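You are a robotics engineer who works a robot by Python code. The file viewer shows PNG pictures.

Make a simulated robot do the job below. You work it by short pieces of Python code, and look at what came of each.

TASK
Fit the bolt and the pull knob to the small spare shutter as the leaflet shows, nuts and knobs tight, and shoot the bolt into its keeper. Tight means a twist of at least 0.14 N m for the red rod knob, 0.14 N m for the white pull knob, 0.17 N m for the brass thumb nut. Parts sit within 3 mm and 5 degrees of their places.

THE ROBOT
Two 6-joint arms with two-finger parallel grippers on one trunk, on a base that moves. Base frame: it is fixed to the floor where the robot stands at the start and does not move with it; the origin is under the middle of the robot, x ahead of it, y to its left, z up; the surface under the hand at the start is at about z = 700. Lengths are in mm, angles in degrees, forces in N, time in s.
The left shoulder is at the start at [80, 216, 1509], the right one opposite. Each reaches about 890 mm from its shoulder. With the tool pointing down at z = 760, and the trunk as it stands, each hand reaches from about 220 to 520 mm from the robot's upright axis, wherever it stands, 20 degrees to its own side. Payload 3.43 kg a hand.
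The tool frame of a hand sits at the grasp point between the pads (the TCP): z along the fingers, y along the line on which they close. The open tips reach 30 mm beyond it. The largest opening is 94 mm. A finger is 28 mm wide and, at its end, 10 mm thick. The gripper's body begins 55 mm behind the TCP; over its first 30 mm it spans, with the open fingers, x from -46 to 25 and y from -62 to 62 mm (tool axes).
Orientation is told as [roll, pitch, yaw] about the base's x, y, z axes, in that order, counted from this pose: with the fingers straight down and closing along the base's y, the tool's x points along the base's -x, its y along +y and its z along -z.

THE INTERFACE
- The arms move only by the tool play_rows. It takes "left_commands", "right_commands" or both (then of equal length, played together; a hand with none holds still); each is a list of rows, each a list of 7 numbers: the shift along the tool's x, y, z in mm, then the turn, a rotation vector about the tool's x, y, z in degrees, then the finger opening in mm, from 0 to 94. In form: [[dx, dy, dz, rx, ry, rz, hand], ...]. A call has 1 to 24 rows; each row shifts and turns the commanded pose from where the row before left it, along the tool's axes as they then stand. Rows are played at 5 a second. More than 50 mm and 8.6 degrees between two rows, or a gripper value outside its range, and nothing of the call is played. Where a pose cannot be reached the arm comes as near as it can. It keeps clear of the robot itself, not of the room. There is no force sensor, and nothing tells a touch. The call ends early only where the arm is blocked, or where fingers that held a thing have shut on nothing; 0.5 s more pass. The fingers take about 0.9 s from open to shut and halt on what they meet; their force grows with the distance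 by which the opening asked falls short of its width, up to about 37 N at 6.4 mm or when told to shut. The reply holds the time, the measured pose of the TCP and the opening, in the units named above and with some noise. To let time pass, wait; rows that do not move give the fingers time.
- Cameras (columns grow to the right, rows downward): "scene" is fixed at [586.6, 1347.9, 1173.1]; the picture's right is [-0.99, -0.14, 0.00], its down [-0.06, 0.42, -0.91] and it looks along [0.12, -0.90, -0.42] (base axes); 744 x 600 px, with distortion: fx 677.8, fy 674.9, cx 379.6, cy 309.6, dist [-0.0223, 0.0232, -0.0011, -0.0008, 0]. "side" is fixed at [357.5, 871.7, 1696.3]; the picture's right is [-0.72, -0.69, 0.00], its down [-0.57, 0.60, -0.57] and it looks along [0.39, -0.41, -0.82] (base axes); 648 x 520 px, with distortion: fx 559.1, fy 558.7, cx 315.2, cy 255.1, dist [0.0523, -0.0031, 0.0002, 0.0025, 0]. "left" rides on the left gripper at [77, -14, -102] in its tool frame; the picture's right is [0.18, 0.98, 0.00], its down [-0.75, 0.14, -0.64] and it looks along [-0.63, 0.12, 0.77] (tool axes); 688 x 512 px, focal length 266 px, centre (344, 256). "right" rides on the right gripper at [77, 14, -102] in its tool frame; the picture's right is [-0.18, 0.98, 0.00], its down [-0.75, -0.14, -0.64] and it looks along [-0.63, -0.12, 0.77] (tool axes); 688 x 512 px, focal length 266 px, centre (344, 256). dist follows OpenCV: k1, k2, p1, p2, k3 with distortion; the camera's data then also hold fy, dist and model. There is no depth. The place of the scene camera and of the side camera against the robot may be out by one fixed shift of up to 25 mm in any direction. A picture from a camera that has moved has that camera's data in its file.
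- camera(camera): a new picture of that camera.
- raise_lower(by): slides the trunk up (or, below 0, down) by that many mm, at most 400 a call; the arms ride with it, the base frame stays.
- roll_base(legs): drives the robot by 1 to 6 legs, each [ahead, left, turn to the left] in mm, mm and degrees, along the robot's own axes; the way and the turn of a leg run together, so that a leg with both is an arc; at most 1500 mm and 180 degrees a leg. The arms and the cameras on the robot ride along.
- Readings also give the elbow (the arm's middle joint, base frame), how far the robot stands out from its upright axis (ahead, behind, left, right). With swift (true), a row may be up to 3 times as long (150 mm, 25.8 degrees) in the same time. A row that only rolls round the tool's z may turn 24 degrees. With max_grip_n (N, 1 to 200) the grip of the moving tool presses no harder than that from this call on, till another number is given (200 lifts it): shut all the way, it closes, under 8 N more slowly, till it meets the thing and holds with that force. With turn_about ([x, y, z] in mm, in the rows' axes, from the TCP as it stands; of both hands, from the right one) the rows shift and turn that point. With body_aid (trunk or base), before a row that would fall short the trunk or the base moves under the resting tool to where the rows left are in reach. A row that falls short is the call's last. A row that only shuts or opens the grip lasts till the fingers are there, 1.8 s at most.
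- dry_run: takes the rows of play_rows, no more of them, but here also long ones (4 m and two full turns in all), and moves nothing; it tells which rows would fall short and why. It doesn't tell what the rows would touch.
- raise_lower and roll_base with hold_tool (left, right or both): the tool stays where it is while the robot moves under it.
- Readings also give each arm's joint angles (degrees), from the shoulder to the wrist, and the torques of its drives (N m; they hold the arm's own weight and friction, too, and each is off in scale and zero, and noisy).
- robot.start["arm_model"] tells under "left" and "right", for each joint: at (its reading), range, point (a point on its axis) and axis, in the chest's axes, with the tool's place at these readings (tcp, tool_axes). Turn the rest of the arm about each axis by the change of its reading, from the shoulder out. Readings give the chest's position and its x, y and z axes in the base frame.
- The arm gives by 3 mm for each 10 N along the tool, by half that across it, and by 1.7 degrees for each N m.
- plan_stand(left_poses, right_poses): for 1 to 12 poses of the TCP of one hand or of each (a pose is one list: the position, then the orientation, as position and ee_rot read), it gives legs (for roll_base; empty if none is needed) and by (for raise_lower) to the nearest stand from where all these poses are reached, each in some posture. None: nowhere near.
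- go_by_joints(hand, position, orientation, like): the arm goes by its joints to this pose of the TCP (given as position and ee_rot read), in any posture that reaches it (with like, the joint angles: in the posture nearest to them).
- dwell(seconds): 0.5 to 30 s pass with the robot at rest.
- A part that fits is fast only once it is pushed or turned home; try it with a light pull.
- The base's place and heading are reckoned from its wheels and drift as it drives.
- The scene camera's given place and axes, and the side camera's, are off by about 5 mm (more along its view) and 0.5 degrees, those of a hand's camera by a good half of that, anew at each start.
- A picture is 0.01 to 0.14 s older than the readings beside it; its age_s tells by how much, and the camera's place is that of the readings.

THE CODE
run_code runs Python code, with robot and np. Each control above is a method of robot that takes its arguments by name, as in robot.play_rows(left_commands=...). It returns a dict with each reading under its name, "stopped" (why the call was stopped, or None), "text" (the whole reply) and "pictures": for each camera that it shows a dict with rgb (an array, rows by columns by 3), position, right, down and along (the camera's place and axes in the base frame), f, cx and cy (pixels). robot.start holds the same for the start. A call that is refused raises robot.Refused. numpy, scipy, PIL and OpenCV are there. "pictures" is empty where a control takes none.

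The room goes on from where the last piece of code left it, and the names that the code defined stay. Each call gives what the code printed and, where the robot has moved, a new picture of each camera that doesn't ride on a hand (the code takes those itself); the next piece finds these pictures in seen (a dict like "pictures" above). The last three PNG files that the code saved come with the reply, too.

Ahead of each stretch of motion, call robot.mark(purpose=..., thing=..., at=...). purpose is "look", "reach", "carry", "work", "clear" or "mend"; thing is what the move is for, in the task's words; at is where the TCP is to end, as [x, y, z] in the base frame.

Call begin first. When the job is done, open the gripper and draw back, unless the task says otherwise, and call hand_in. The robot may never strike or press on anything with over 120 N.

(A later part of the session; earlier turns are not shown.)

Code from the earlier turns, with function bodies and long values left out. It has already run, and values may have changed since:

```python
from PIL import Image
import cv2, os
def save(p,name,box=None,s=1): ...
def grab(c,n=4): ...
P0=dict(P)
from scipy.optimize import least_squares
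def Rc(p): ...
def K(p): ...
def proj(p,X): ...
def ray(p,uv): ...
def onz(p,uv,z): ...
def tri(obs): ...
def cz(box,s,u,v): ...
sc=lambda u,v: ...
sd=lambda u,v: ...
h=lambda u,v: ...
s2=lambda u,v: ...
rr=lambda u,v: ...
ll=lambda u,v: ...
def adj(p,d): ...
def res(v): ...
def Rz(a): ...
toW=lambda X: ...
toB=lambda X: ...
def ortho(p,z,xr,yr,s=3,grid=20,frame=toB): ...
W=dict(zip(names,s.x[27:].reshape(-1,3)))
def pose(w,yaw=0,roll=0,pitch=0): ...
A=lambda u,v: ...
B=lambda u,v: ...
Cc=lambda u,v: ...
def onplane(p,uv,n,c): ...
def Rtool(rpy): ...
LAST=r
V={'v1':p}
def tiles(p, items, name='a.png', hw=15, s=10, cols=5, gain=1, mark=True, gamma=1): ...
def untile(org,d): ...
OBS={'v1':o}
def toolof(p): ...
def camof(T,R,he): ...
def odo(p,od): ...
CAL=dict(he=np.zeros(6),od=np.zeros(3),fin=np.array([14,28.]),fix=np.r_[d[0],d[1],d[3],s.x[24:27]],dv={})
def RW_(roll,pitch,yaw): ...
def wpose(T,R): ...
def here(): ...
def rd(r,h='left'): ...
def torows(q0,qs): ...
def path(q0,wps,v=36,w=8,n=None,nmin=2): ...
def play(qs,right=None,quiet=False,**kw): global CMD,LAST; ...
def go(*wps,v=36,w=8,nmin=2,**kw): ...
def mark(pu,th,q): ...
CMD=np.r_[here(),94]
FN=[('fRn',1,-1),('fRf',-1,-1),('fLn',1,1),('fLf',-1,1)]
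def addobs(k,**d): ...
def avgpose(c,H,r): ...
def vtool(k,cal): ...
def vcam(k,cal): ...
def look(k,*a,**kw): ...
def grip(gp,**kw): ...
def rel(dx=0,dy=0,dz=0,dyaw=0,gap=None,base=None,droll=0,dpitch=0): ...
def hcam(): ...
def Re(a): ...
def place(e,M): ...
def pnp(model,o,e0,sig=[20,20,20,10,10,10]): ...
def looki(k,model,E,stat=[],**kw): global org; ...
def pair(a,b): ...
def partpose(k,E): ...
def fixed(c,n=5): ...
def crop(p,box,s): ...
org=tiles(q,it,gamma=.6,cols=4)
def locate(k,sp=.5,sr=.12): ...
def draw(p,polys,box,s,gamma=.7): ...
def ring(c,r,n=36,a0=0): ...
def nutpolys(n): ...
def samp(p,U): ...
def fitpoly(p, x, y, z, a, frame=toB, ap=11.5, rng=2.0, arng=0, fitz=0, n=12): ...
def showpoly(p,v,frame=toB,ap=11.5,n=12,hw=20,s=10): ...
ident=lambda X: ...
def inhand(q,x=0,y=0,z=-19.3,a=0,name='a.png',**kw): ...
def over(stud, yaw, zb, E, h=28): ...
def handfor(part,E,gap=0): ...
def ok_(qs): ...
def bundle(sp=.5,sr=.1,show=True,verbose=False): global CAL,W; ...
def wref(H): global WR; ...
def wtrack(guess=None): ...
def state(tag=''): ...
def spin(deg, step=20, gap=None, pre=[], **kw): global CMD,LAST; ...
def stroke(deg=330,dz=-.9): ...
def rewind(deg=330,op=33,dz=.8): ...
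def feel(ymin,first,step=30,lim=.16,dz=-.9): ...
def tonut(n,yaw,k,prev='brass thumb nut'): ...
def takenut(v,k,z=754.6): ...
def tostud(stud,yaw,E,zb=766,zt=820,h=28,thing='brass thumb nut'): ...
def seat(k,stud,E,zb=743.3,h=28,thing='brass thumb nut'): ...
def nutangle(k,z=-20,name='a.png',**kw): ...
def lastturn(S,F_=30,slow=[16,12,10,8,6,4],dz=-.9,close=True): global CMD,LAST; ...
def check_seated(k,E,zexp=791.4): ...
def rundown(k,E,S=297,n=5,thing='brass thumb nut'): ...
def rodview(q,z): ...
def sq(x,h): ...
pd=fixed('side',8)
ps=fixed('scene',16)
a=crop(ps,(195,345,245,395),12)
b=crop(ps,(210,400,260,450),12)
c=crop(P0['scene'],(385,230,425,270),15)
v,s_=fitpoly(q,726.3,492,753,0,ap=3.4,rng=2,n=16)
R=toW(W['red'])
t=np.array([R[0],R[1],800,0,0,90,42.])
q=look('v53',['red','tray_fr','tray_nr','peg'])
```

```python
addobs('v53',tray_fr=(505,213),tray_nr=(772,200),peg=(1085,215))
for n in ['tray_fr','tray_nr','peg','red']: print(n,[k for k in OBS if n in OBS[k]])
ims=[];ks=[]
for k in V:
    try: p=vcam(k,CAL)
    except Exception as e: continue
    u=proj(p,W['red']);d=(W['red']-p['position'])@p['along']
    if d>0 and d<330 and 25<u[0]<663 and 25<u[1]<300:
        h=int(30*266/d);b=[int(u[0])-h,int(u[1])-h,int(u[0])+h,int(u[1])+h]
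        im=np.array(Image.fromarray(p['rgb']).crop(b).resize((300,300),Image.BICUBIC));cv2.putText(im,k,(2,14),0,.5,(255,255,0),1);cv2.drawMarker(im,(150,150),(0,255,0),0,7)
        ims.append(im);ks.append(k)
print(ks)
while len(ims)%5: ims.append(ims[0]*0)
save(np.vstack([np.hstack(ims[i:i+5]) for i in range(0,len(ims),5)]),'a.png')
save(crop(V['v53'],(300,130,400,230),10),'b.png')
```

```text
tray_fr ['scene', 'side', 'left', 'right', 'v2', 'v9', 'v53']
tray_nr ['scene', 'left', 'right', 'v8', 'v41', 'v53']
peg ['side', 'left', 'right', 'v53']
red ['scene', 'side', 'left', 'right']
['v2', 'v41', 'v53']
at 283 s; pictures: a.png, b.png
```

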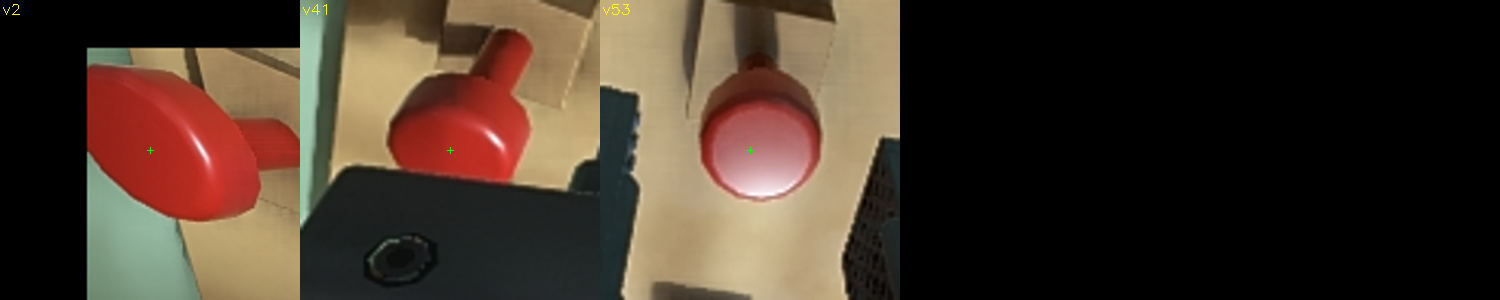

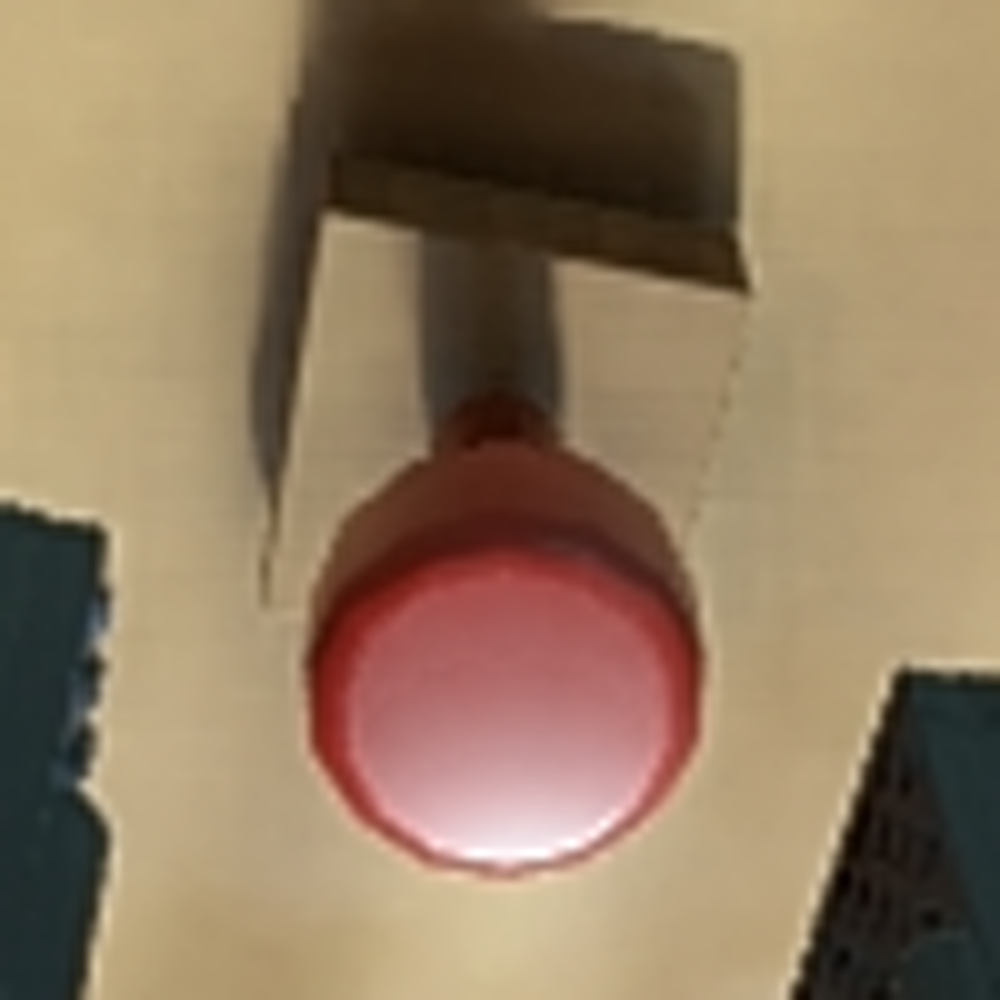

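```python
def outline(p,X,hw,score,thr,s=6):
    u=proj(p,X);b=[max(0,int(u[0])-hw),max(0,int(u[1])-hw),min(p['rgb'].shape[1],int(u[0])+hw),min(p['rgb'].shape[0],int(u[1])+hw)]
    im=crop(p,b,s).astype(float);m=(cv2.GaussianBlur(score(im),(0,0),1.5)>thr).astype(np.uint8)
    cs,_=cv2.findContours(m,cv2.RETR_EXTERNAL,cv2.CHAIN_APPROX_NONE);c=max(cs,key=cv2.contourArea)[:,0,:][::5].astype(float)
    k=(c[:,0]>2)&(c[:,1]>2)&(c[:,0]<m.shape[1]-3)&(c[:,1]<m.shape[0]-3)
    return (c[k]+.5)/s-.5+b[:2],b
def sd_knob(P,x,y,z,R,h,e,rs,L):
    r=np.hypot(P[...,0]-x,P[...,1]-y);d=z-P[...,2]
    def box(r,d,R,d0,d1,e):
        a=r-(R-e);b=np.abs(d-(d0+d1)/2)-((d1-d0)/2-e)
        return np.hypot(np.maximum(a,0),np.maximum(b,0))+np.minimum(np.maximum(a,b),0)-e
    return np.minimum(box(r,d,R,0,h,e),box(r,d,rs,2,L,.1))
def raypts(p,U,c,frame=toW,span=45):
    D=np.array([frame(ray(p,u)) for u in U]);o=frame(np.array(p['position']));t0=np.linalg.norm(c-o)
    return o+D[:,None,:]*(t0+np.arange(-span,span,.4))[None,:,None]
redsc=lambda im:(im[...,0]-im[...,1])/(im[...,0]+20)+.8*(im[...,2]-im[...,1])/(im[...,0]+20)
c0=np.array([693,49,742.]);RP={};ims=[]
ps=dict(vcam('scene',CAL));pd=fixed('side',8)
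views={'v2':vcam('v2',CAL),'v41':vcam('v41',CAL),'v53':vcam('v53',CAL),'scene':fixed('scene',8)}
UO={}
for k,p in views.items():
    U,b=outline(p,toB(c0),{'scene':18,'v53':45}.get(k,75),redsc,{'v53':.13,'scene':.22}.get(k,.3));UO[k]=(U,b);RP[k]=raypts(p,U,c0)
def f(v): return np.concatenate([sd_knob(RP[k],*v).min(1)*(.5 if k=='scene' else 1) for k in RP])
s=least_squares(f,[693,49,757,12,14,2.5,4.5,38],loss='cauchy',f_scale=.4,diff_step=None,x_scale=1);print(s.x)
KN=s.x
def knobpolys(v,frame=toB):
    x,y,z,R,h,e,rs,L=v
    return [frame(ring([x,y,z-d],r)) for d,r in [(0,R-e),(e,R),(h-e,R),(L,rs)]]
for k,p in views.items():
    U,b=UO[k];sc=450/max(b[2]-b[0],b[3]-b[1]);im=draw(p,knobpolys(KN),np.array(b),sc,1)
    for u in U[::2]: cv2.circle(im,tuple(np.round((u-b[:2]+.5)*sc-.5).astype(int)),1,(0,0,255),-1)
    o=np.zeros((450,450,3),np.uint8);o[:min(450,im.shape[0]),:min(450,im.shape[1])]=im[:450,:450];ims.append(o)
save(np.hstack(ims),'a.png')
```

```text
[693.68  48.16 757.48  11.78  10.43  -2.39   4.45  36.3 ]
at 283 s; pictures: a.png
```

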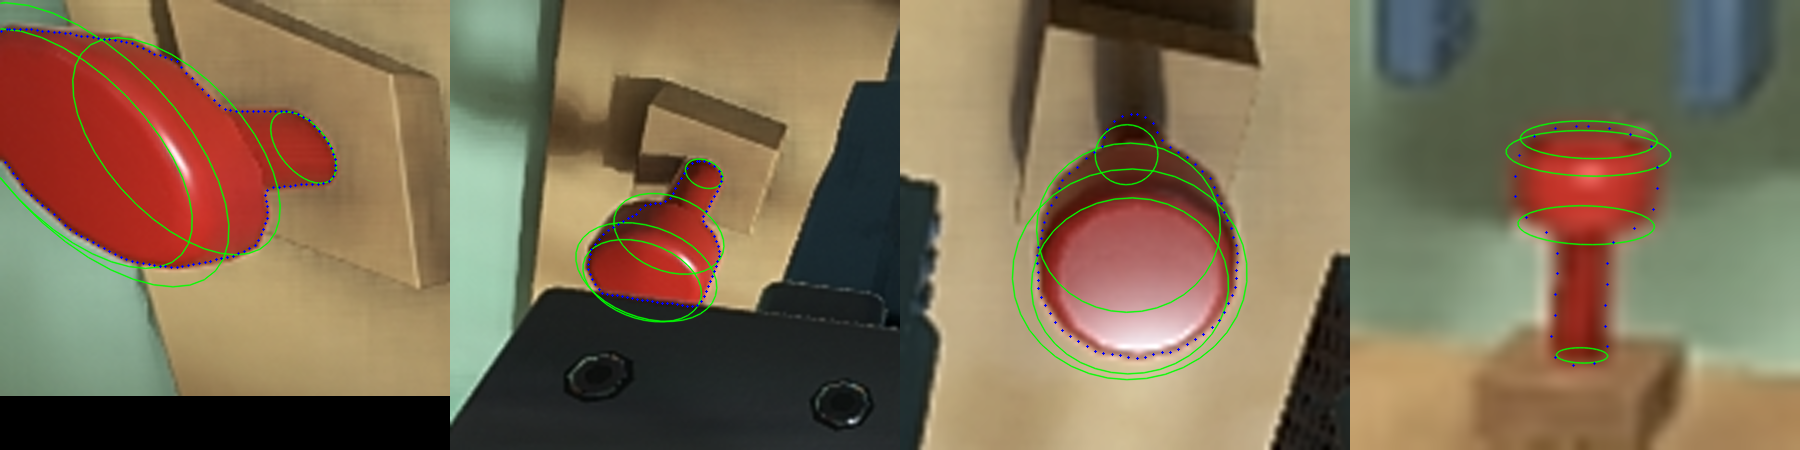

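```python
U,b=UO['v41'];sc=450/max(b[2]-b[0],b[3]-b[1]);T=(U-b[:2])*sc
keep=~((T[:,1]>285)|((T[:,0]<215)&(T[:,1]<235)&(T[:,1]>190)));RP['v41']=raypts(views['v41'],U[keep],c0)
def f(v):
    r=[]
    for k in RP:
        w=v[:8].copy()
        if k=='v53': w[:3]+=v[8:11]
        r.append(sd_knob(RP[k],*w).min(1)*(.5 if k=='scene' else 1))
    return np.r_[np.concatenate(r),v[8:11]*.2]
s=least_squares(f,[693,49,757,12,14,2.5,4.5,37,0,0,0],loss='soft_l1',f_scale=.3,bounds=([600,0,740,8,8,.5,3,30,-9,-9,-9],[800,99,770,16,20,5,6,45,9,9,9]));print(s.x,np.std(s.fun))
KN=s.x[:8];ims=[]
for k,p in views.items():
    w=KN.copy()
    if k=='v53': w[:3]+=s.x[8:]
    U,b=UO[k];sc=450/max(b[2]-b[0],b[3]-b[1]);im=draw(p,knobpolys(w),np.array(b),sc,1)
    o=np.zeros((450,450,3),np.uint8);o[:min(450,im.shape[0]),:min(450,im.shape[1])]=im[:450,:450];ims.append(o)
save(np.hstack(ims),'a.png')
H=wpose(*vtool('v53',CAL));print(H,CMD);Eh=Re(H[3:]).T@(KN[:3]+s.x[8:]-H[:3]);print('knob top in hand',Eh)
# tray corners from the near views only
for n,ks in [('tray_fr',['v2','v9','v53']),('tray_nr',['v8','v41','v53'])]:
    for k in ks: print(n,k,toW(onz(vcam(k,CAL),OBS[k][n],708)))
```

```text
[693.65  48.38 759.31  11.79  13.39   2.26   4.42  37.88  -0.56  -1.91   1.04] 0.19692349656845332
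[695.44  48.07 799.53  -0.04  -0.3   90.03] [694.19  48.44 800.     0.     0.    90.    42.  ]
knob top in hand [ -1.81   2.38 -39.17]
tray_fr v2 [840.45   7.29 708.  ]
tray_fr v9 [840.6    7.68 708.  ]
tray_fr v53 [838.67   8.54 708.  ]
tray_nr v8 [574.56   6.65 708.  ]
tray_nr v41 [572.06   8.13 708.  ]
tray_nr v53 [570.85   8.81 708.  ]
at 283 s; pictures: a.png
```

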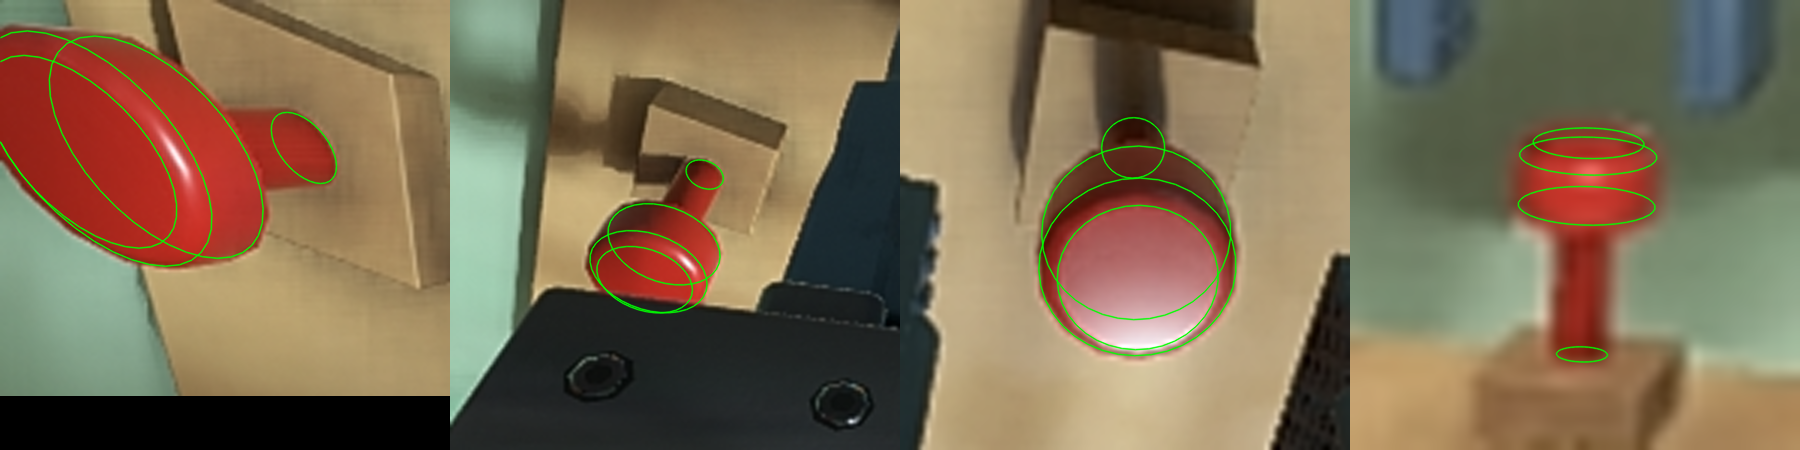

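```python
t=rel(dx=-2.0,dy=-1.0,dz=-26.5,gap=34);mark('reach','red rod knob',t)
go(t,v=14)
q=look('v54',['tray_fr','tray_nr','peg'],full=False)
def knobinhand(q,g,thr=.13,L=38,free=None,name='c.png'):
    p=hcam();p['rgb']=q['rgb'];c=np.array(g,float)+[0,0,-15]
    U,b=outline(p,c,52,redsc,thr);P=raypts(p,U,c,ident)
    mk=lambda v:np.r_[v[:3],KN[3:7],v[3]]
    s=least_squares(lambda v:sd_knob(P,*mk(v)).min(1),np.r_[g,L],loss='cauchy',f_scale=.3);print('knob in hand',s.x,np.std(s.fun))
    im=draw(p,knobpolys(mk(s.x),ident),np.array(b),7,1)
    for u in U[::2]: cv2.circle(im,tuple(np.round((u-b[:2]+.5)*7-.5).astype(int)),1,(0,0,255),-1)
    save(np.hstack([im,crop(p,b,7)]),name);return s.x
knobinhand(q,[0,0,-14])
```

```text
cmd [692.19  47.44 773.5    0.     0.    90.    34.  ] 
  err [ 1.1  -0.48 -1.08 -0.21  0.02 -0.09] rd-cam [-0.49  0.18  1.18  0.11 -0.02  0.09] gap 34.5 
  q [-34.9, 21.1, 0.0, 74.6, -0.1, -95.7, 124.9] tq [-0.37, 20.53, 0.41, 8.86, 0.05, 0.03, -0.04] chest 1309.1
knob in hand [ -0.63  -0.45 -13.71  38.61] 1.5017503968232115
at 284 s; pictures: scene, side, a.png, c.png
```

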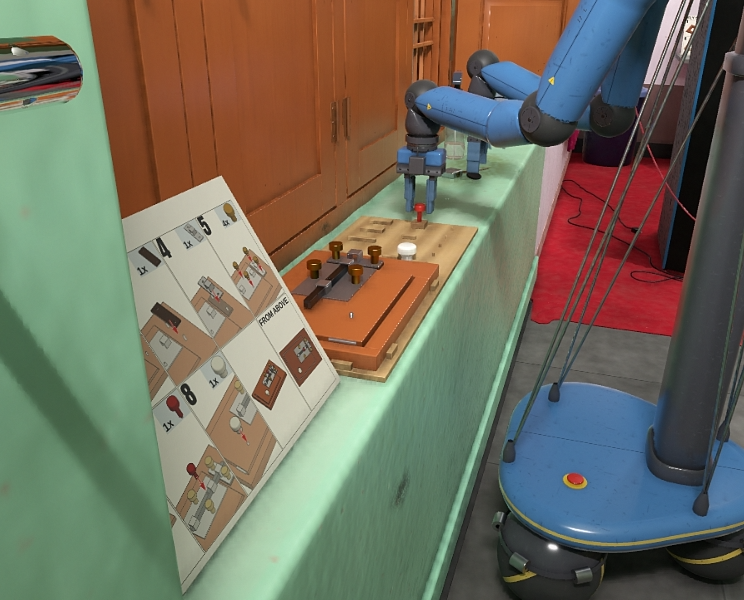

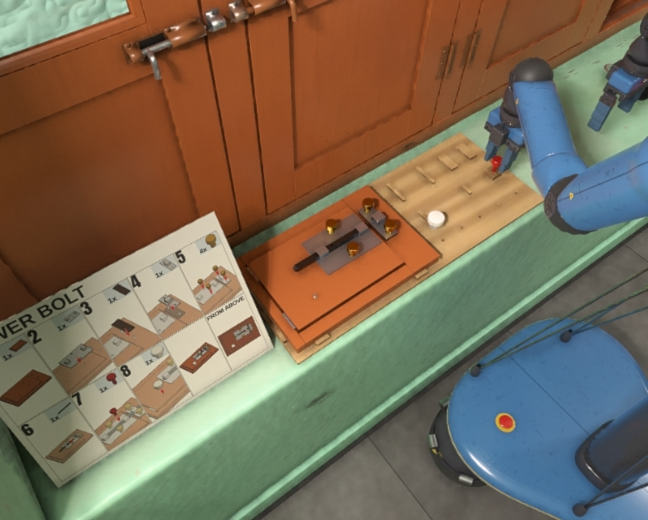

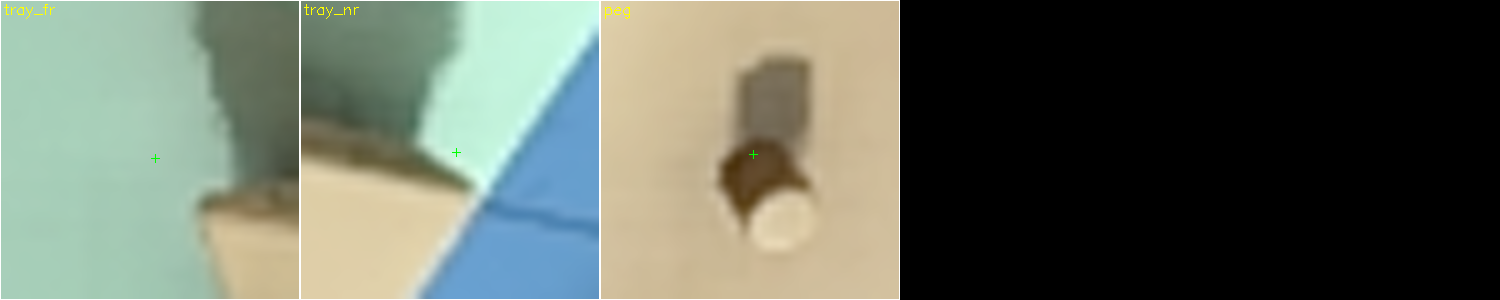

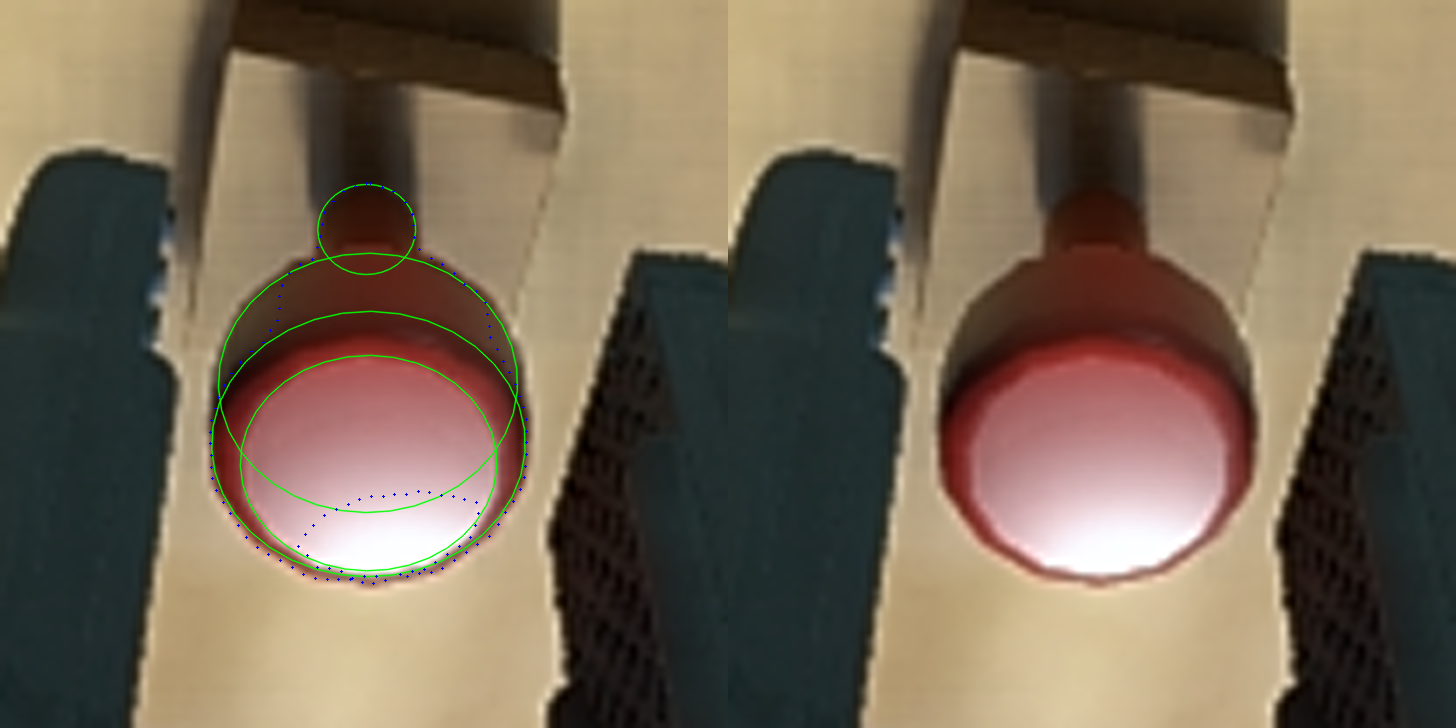

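```python
grip(0,max_grip_n=20)
q=look('v55',full=False);E0=knobinhand(q,[0,0,-14],name='c.png')
assert 20<LAST['left_finger_gap']<26
HOLE=np.array([726.5,492.1,753.]);W['hole']=toB(HOLE)
t=np.array([HOLE[0],HOLE[1],826,0,0,186,0.]);mark('carry','red rod knob',rel(dz=-16,base=t))
qs=ok_(path(CMD,[rel(dz=22),rel(dz=56,dy=16,dx=1.5,dyaw=4),np.array([722,310,840,0,0,148,0.]),rel(dy=-16,dz=13,dyaw=-3,base=t),t],v=30))
print(np.round(qs,1))
play(qs)
q=look('v56',['w','P_nl','lf_nr','lf_nl','hole'])
ps=fixed('scene',8);u=proj(ps,toB(HOLE+[0,0,25])).astype(int)
pd=fixed('side',8);u2=proj(pd,toB(HOLE+[0,0,25])).astype(int)
save(np.hstack([crop(ps,(u[0]-35,u[1]-35,u[0]+35,u[1]+35),10),crop(pd,(u2[0]-35,u2[1]-35,u2[0]+35,u2[1]+35),10)]),'c.png')
```

```text
cmd [692.19  47.44 773.5    0.     0.    90.     0.  ] 
  err [ 1.47 -0.67 -0.84 -0.17 -0.   -0.09] rd-cam [-0.53  0.22  1.04  0.07  0.    0.09] gap 23.5 
  q [-34.9, 21.2, 0.0, 74.5, -0.1, -95.7, 124.9] tq [-0.39, 21.5, 0.47, 7.76, 0.06, 0.04, -0.02] chest 1309.2
knob in hand [ -0.26   0.11 -14.41  38.38] 2.6662947774689023
[[692.2  47.4 787.2   0.    0.   90.    0. ]
 [692.7  52.7 816.    0.    0.   91.3   0. ]
 [694.3  69.4 830.5   0.    0.   95.4   0. ]
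 [696.9  90.4 833.1   0.    0.  100.3   0. ]
 [700.4 116.1 835.3   0.    0.  106.1   0. ]
 [704.5 145.5 836.9   0.    0.  112.6   0. ]
 [708.8 177.5 838.1   0.    0.  119.5   0. ]
 [713.1 210.9 839.    0.    0.  126.7   0. ]
 [716.9 244.7 839.6   0.    0.  134.    0. ]
 [720.  277.6 839.9   0.    0.  141.    0. ]
 [721.9 308.5 840.    0.    0.  147.7   0. ]
 [723.2 338.7 840.    0.    0.  154.2   0. ]
 [724.3 369.6 839.9   0.    0.  160.8   0. ]
 [725.2 400.5 839.8   0.    0.  167.5   0. ]
 [726.  430.5 839.6   0.    0.  173.8   0. ]
 [726.4 458.7 839.3   0.    0.  179.6   0. ]
 [726.5 481.9 836.5   0.    0.  184.1   0. ]
 [726.5 492.1 826.    0.    0.  186.    0. ]]
cmd [726.5 492.1 826.    0.    0.  186.    0. ] 
  err [ 1.52  0.68  1.39 -0.12 -0.09 -0.22] rd-cam [-0.5   0.04  0.31  0.02 -0.01  0.02] gap 23.5 
  q [21.3, 18.3, 0.0, 88.6, -0.1, -106.9, 164.7] tq [-0.88, 19.41, 0.41, 8.7, -0.05, 0.09, -0.03] chest 1309.2
at 289 s; pictures: scene, side, b.png, a.png, c.png
```

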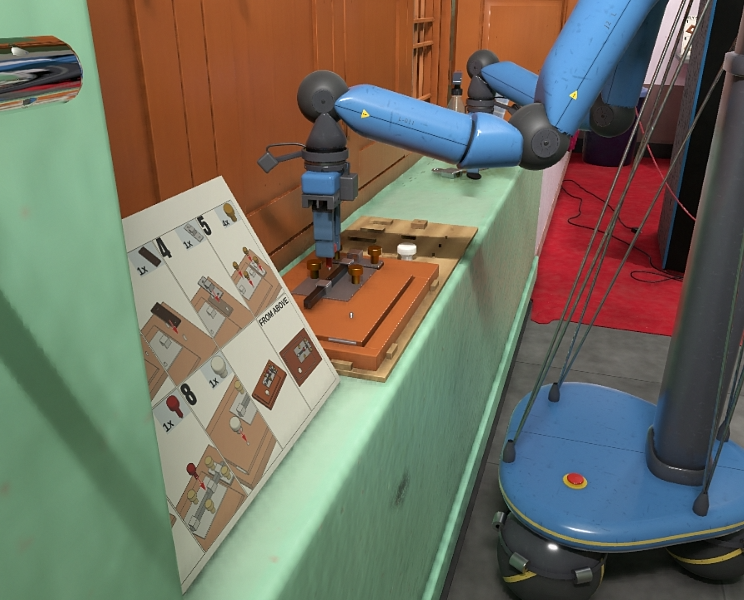

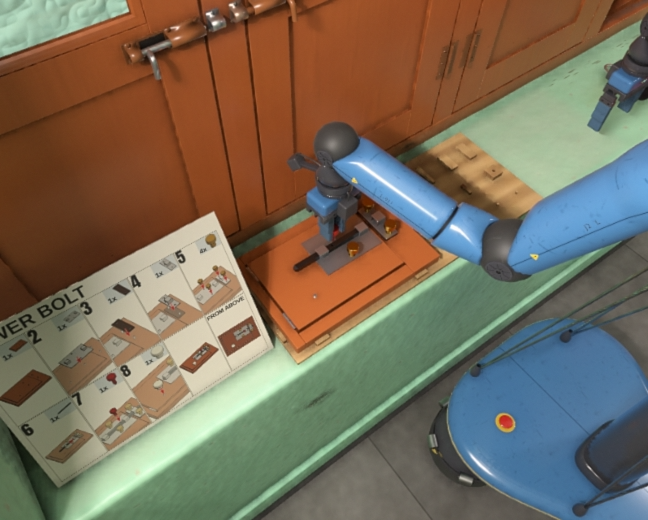

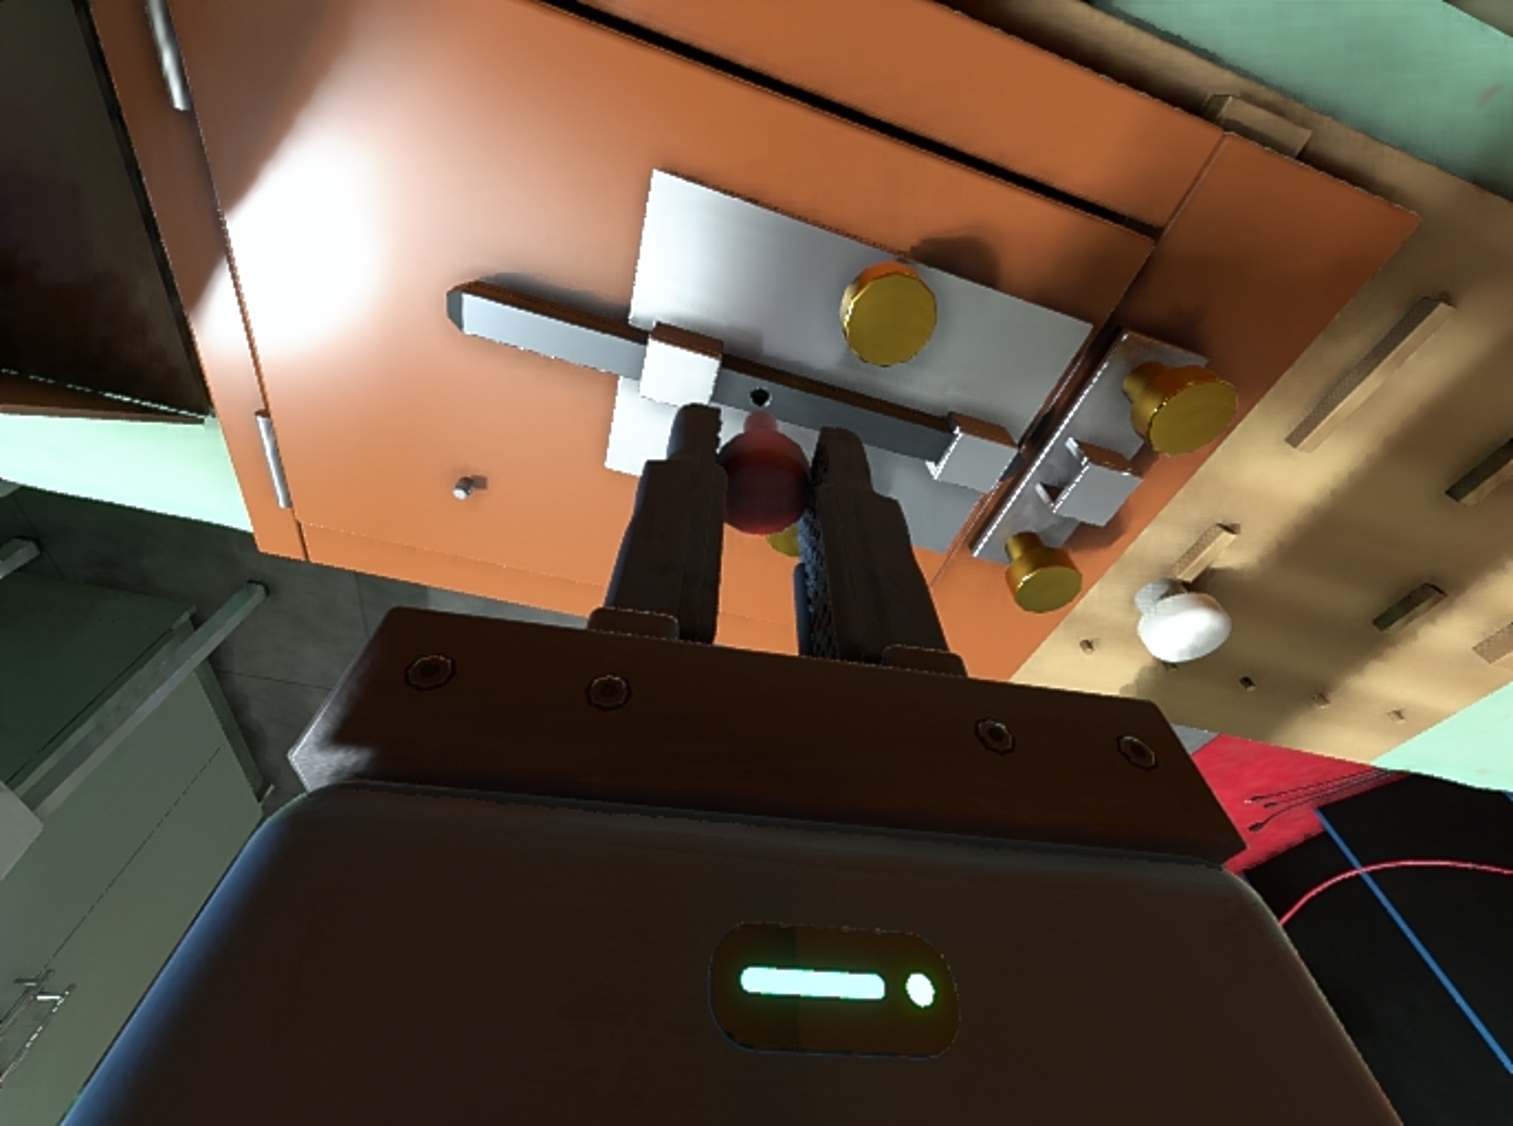

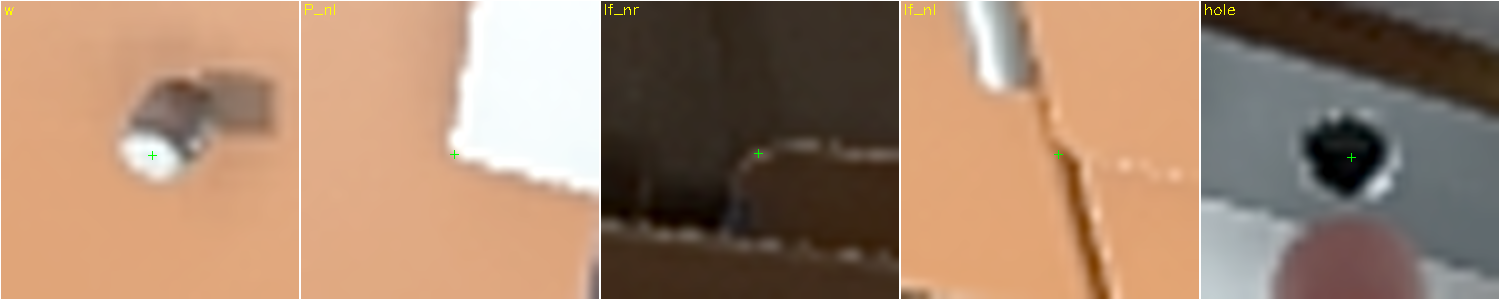

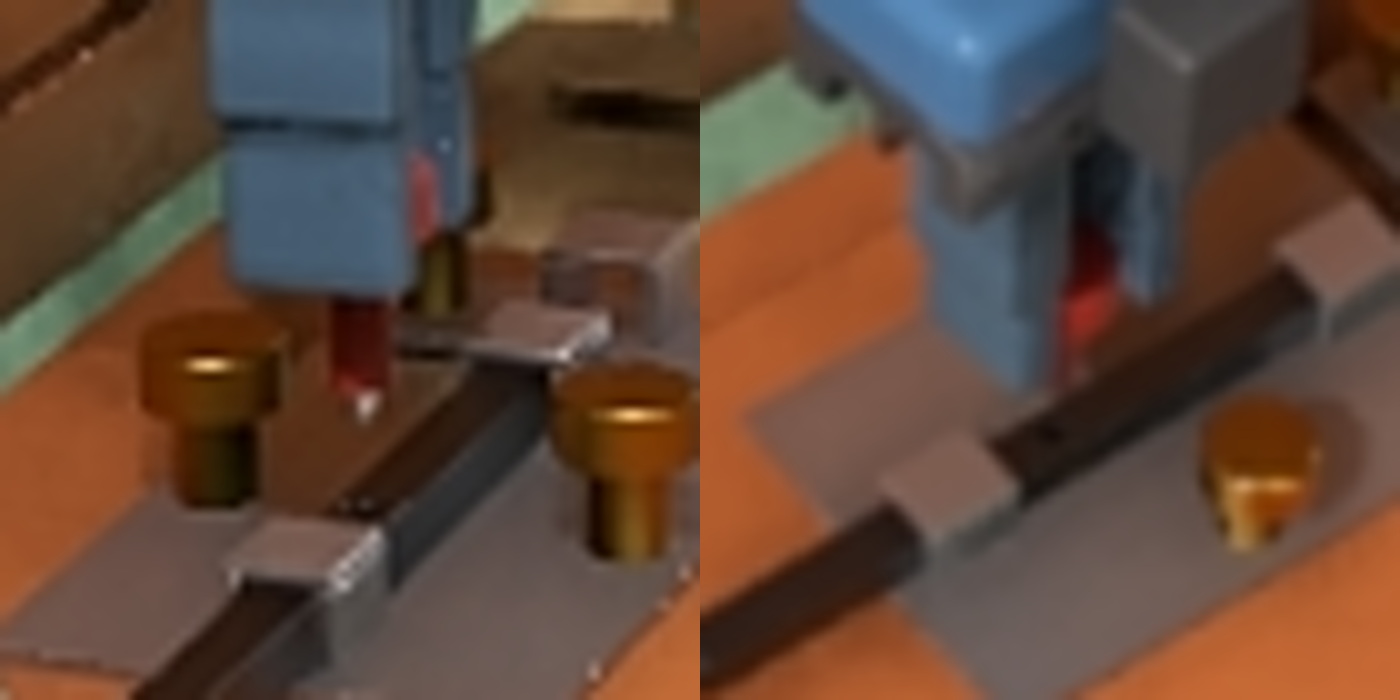

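```python
addobs('v56',w=(151,157),P_nl=(449,156))
hp=untile(org,dict(hole=(1350,157)))['hole']
# nut tops as landmarks
for n in ['pf','kf','kn','pn']:
    W['N'+n]=toB(np.r_[toW(W[n])[:2],769.])
def nutobs(k,ns):
    q=vcam(k,CAL);ims=[]
    for n in ns:
        c=toW(W['N'+n]);v,s_=fitpoly(q,c[0],c[1],769,15,rng=2.4,arng=15);print(n,v[:2]-c[:2],round(s_,2));ims.append(showpoly(q,v,s=8))
        OBS.setdefault(k,{})['N'+n]=tuple(proj(q,toB(v[:3])))
    return np.hstack(ims)
im=nutobs('v56',['pf','kf','kn']);save(im,'a.png')
H=locate('v56',sp=1.0,sr=.15);q=vcam('v56',CAL)
print('hole',toW(onz(q,hp,753)), 'tri',toW(tri([(q,hp),(vcam('v52',CAL),Cc(820,233))])[0]))
p=hcam();p['rgb']=q['rgb'];b=np.array([305,160,390,250])
w=np.r_[E0[:3],KN[3:7],E0[3]]
i1=draw(p,knobpolys(w,ident),b,8,.5);i2=draw(p,[],b,8,.5)
bot=place(H,[E0[0],E0[1],E0[2]-E0[3]]);print('shoulder of the stem',bot)
u=proj(ps,toB(HOLE+[0,0,15])).astype(int);bb=np.array([u[0]-12,u[1]-20,u[0]+12,u[1]+20])
i3=draw(ps,[toB(ring(bot,4.5)),toB(ring(bot-[0,0,6],2.5)),toB(ring(toW(onz(q,hp,753)),3.3))],bb,18,.7)
save(np.hstack([i1,i2,i3]),'b.png')
save(np.hstack([draw(ps,[],bb,25,.7),draw(q,[],np.array([330,165,360,205]),25,.6)]),'c.png')
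```

```text
pf [ 0.5  -0.33] 1.77
kf [0.45 0.46] 1.42
kn [0.88 0.6 ] 1.58
v56 pose-cmd [   0.51    0.77    1.01    0.16   -0.03 -360.17] res px [-0.1 -0.1  0.5 -0.3 -0.6  0.1  0.1 -0.   0.1  0.3]
hole [726.21 492.19 753.  ] tri [726.71 492.1  753.65]
shoulder of the stem [727.26 492.63 774.22]
at 289 s; pictures: a.png, b.png, c.png
```

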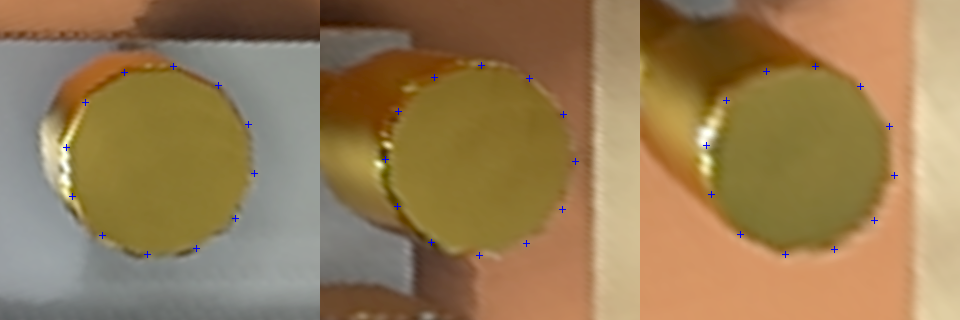

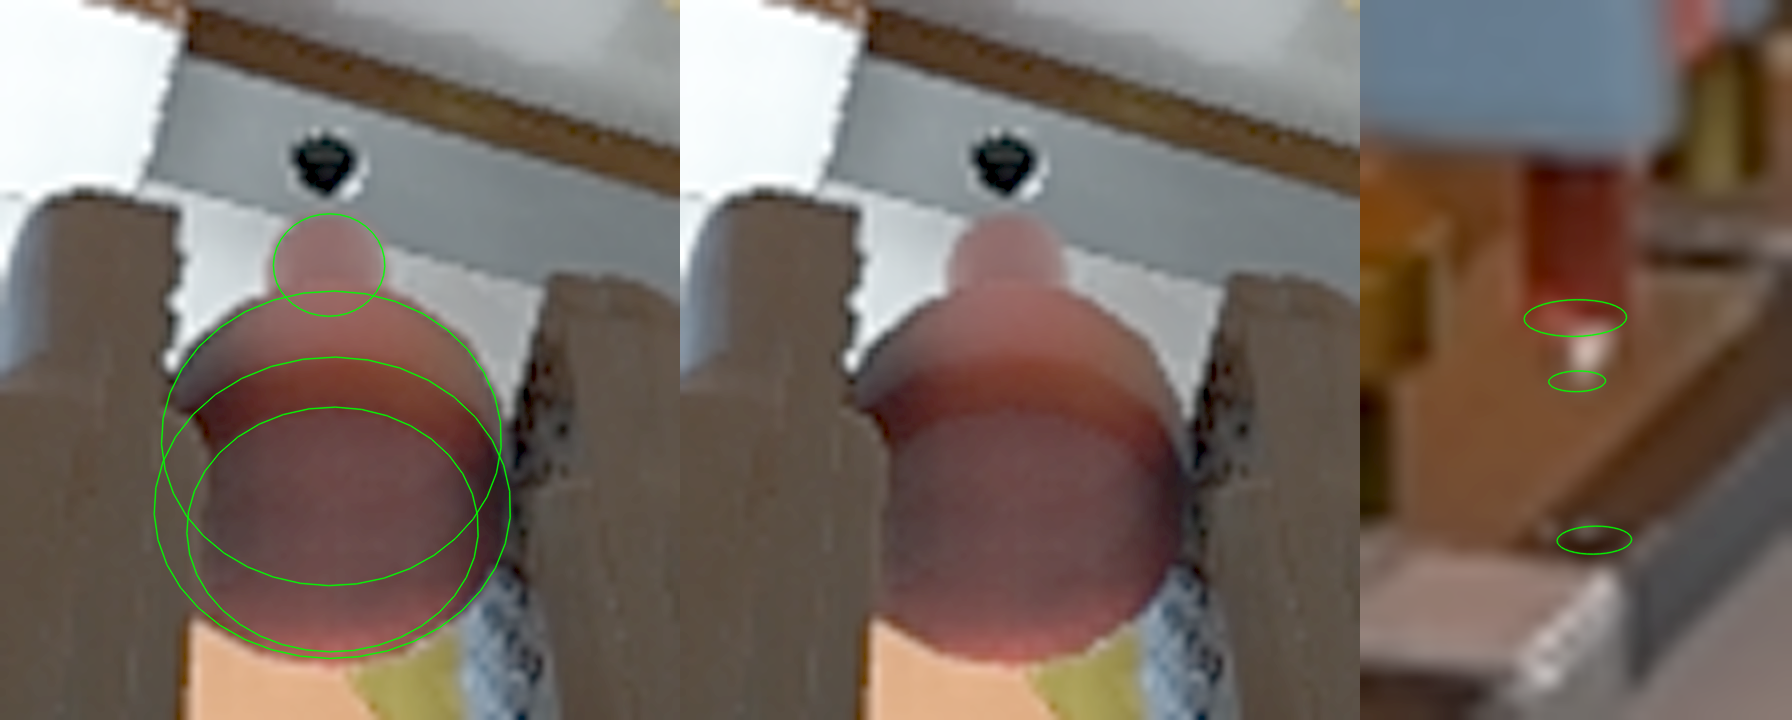

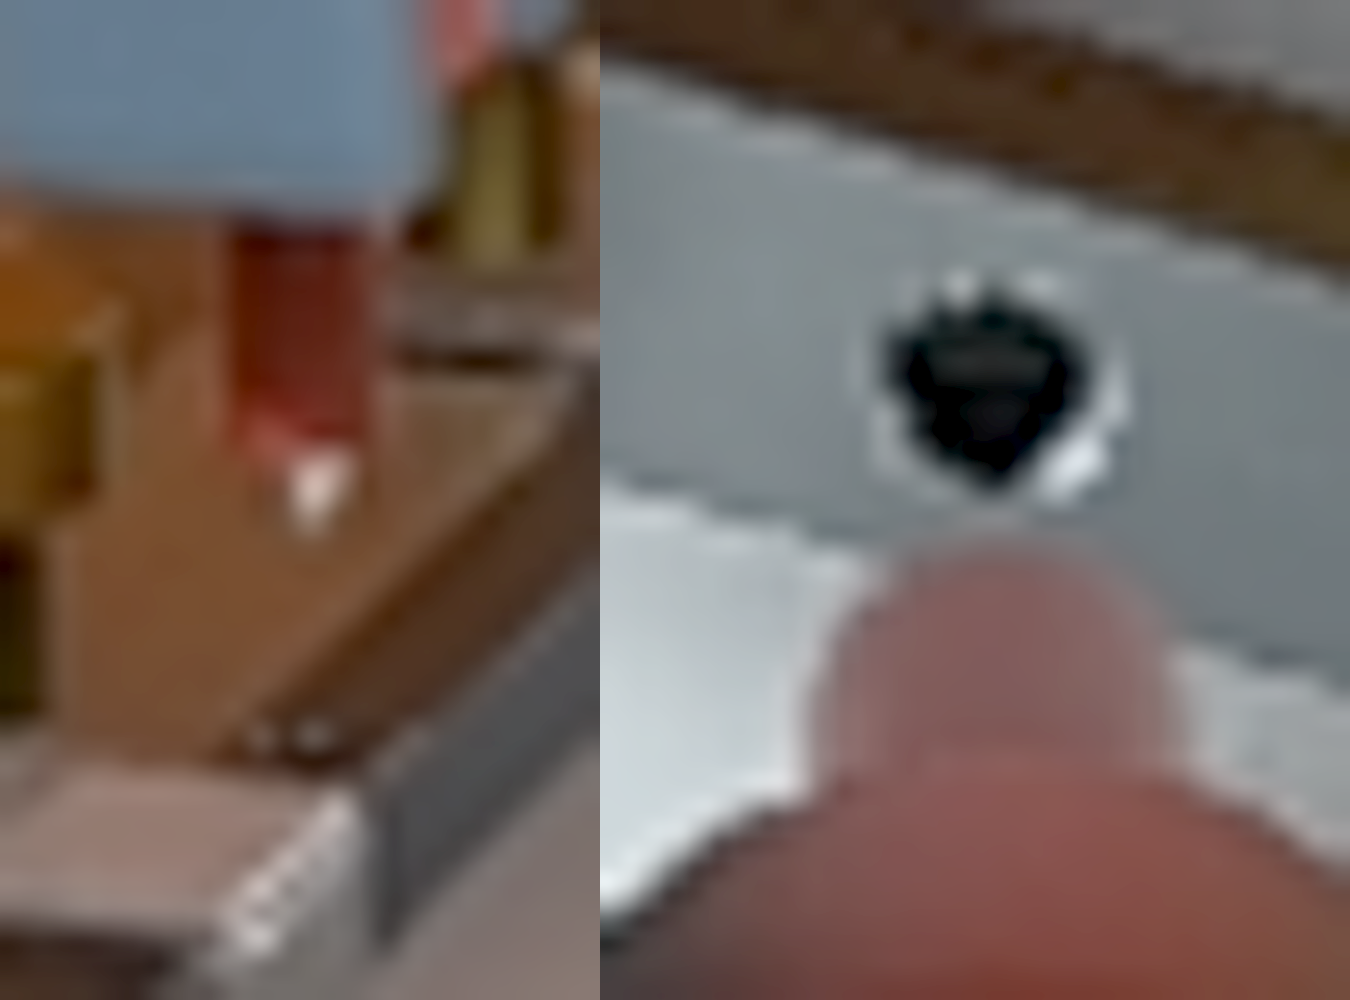

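```python
wref(H)
a=rel(dx=-.6,dy=-.45);dz=-19.2;mark('carry','red rod knob',rel(dz=dz,base=a))
play([rel(dx=-.36,dy=-.27,dz=dz*.14)]+[rel(dz=dz*f,base=a) for f in (.4,.6,.73,.82,.89,.95,1)])
state('seated')
def knobcheck(k,name='c.png'):
    q=look(k,['w','P_nl'],full=False);p=hcam();p['rgb']=q['rgb'];b=np.array([305,160,390,250])
    i1=draw(p,knobpolys(np.r_[E0[:3],KN[3:7],E0[3]],ident),b,8,.5)
    ps=fixed('scene',8);u=proj(ps,toB(HOLE+[0,0,15])).astype(int);bb=np.array([u[0]-15,u[1]-20,u[0]+15,u[1]+20])
    pd=fixed('side',8);u=proj(pd,toB(HOLE+[0,0,15])).astype(int);b2=np.array([u[0]-15,u[1]-20,u[0]+15,u[1]+20])
    save(np.hstack([i1,draw(ps,[],bb,18),draw(pd,[],b2,18)]),name);return q
q=knobcheck('v57')
```

```text
cmd [725.9  491.65 806.8    0.     0.   186.     0.  ] 
  err [ 2.74 -1.71  3.27  0.1   0.04 -0.14] rd-cam [-0.86  1.5   0.33 -0.1  -0.14 -0.16] gap 23.5 
  q [21.2, 17.8, 0.0, 86.3, 0.0, -104.0, 164.7] tq [-0.92, 17.21, 0.41, 6.4, -0.07, 0.09, 0.04] chest 1308.4
seated yaw 186 z 811.25 cmdz 806.80 xy-cmd [0.06 0.34] rd dz 3.4 lag -0.22 t7 0.04 t2,t4 [17.21, 6.4] gap 23.5
at 291 s; pictures: scene, side, a.png, c.png
```

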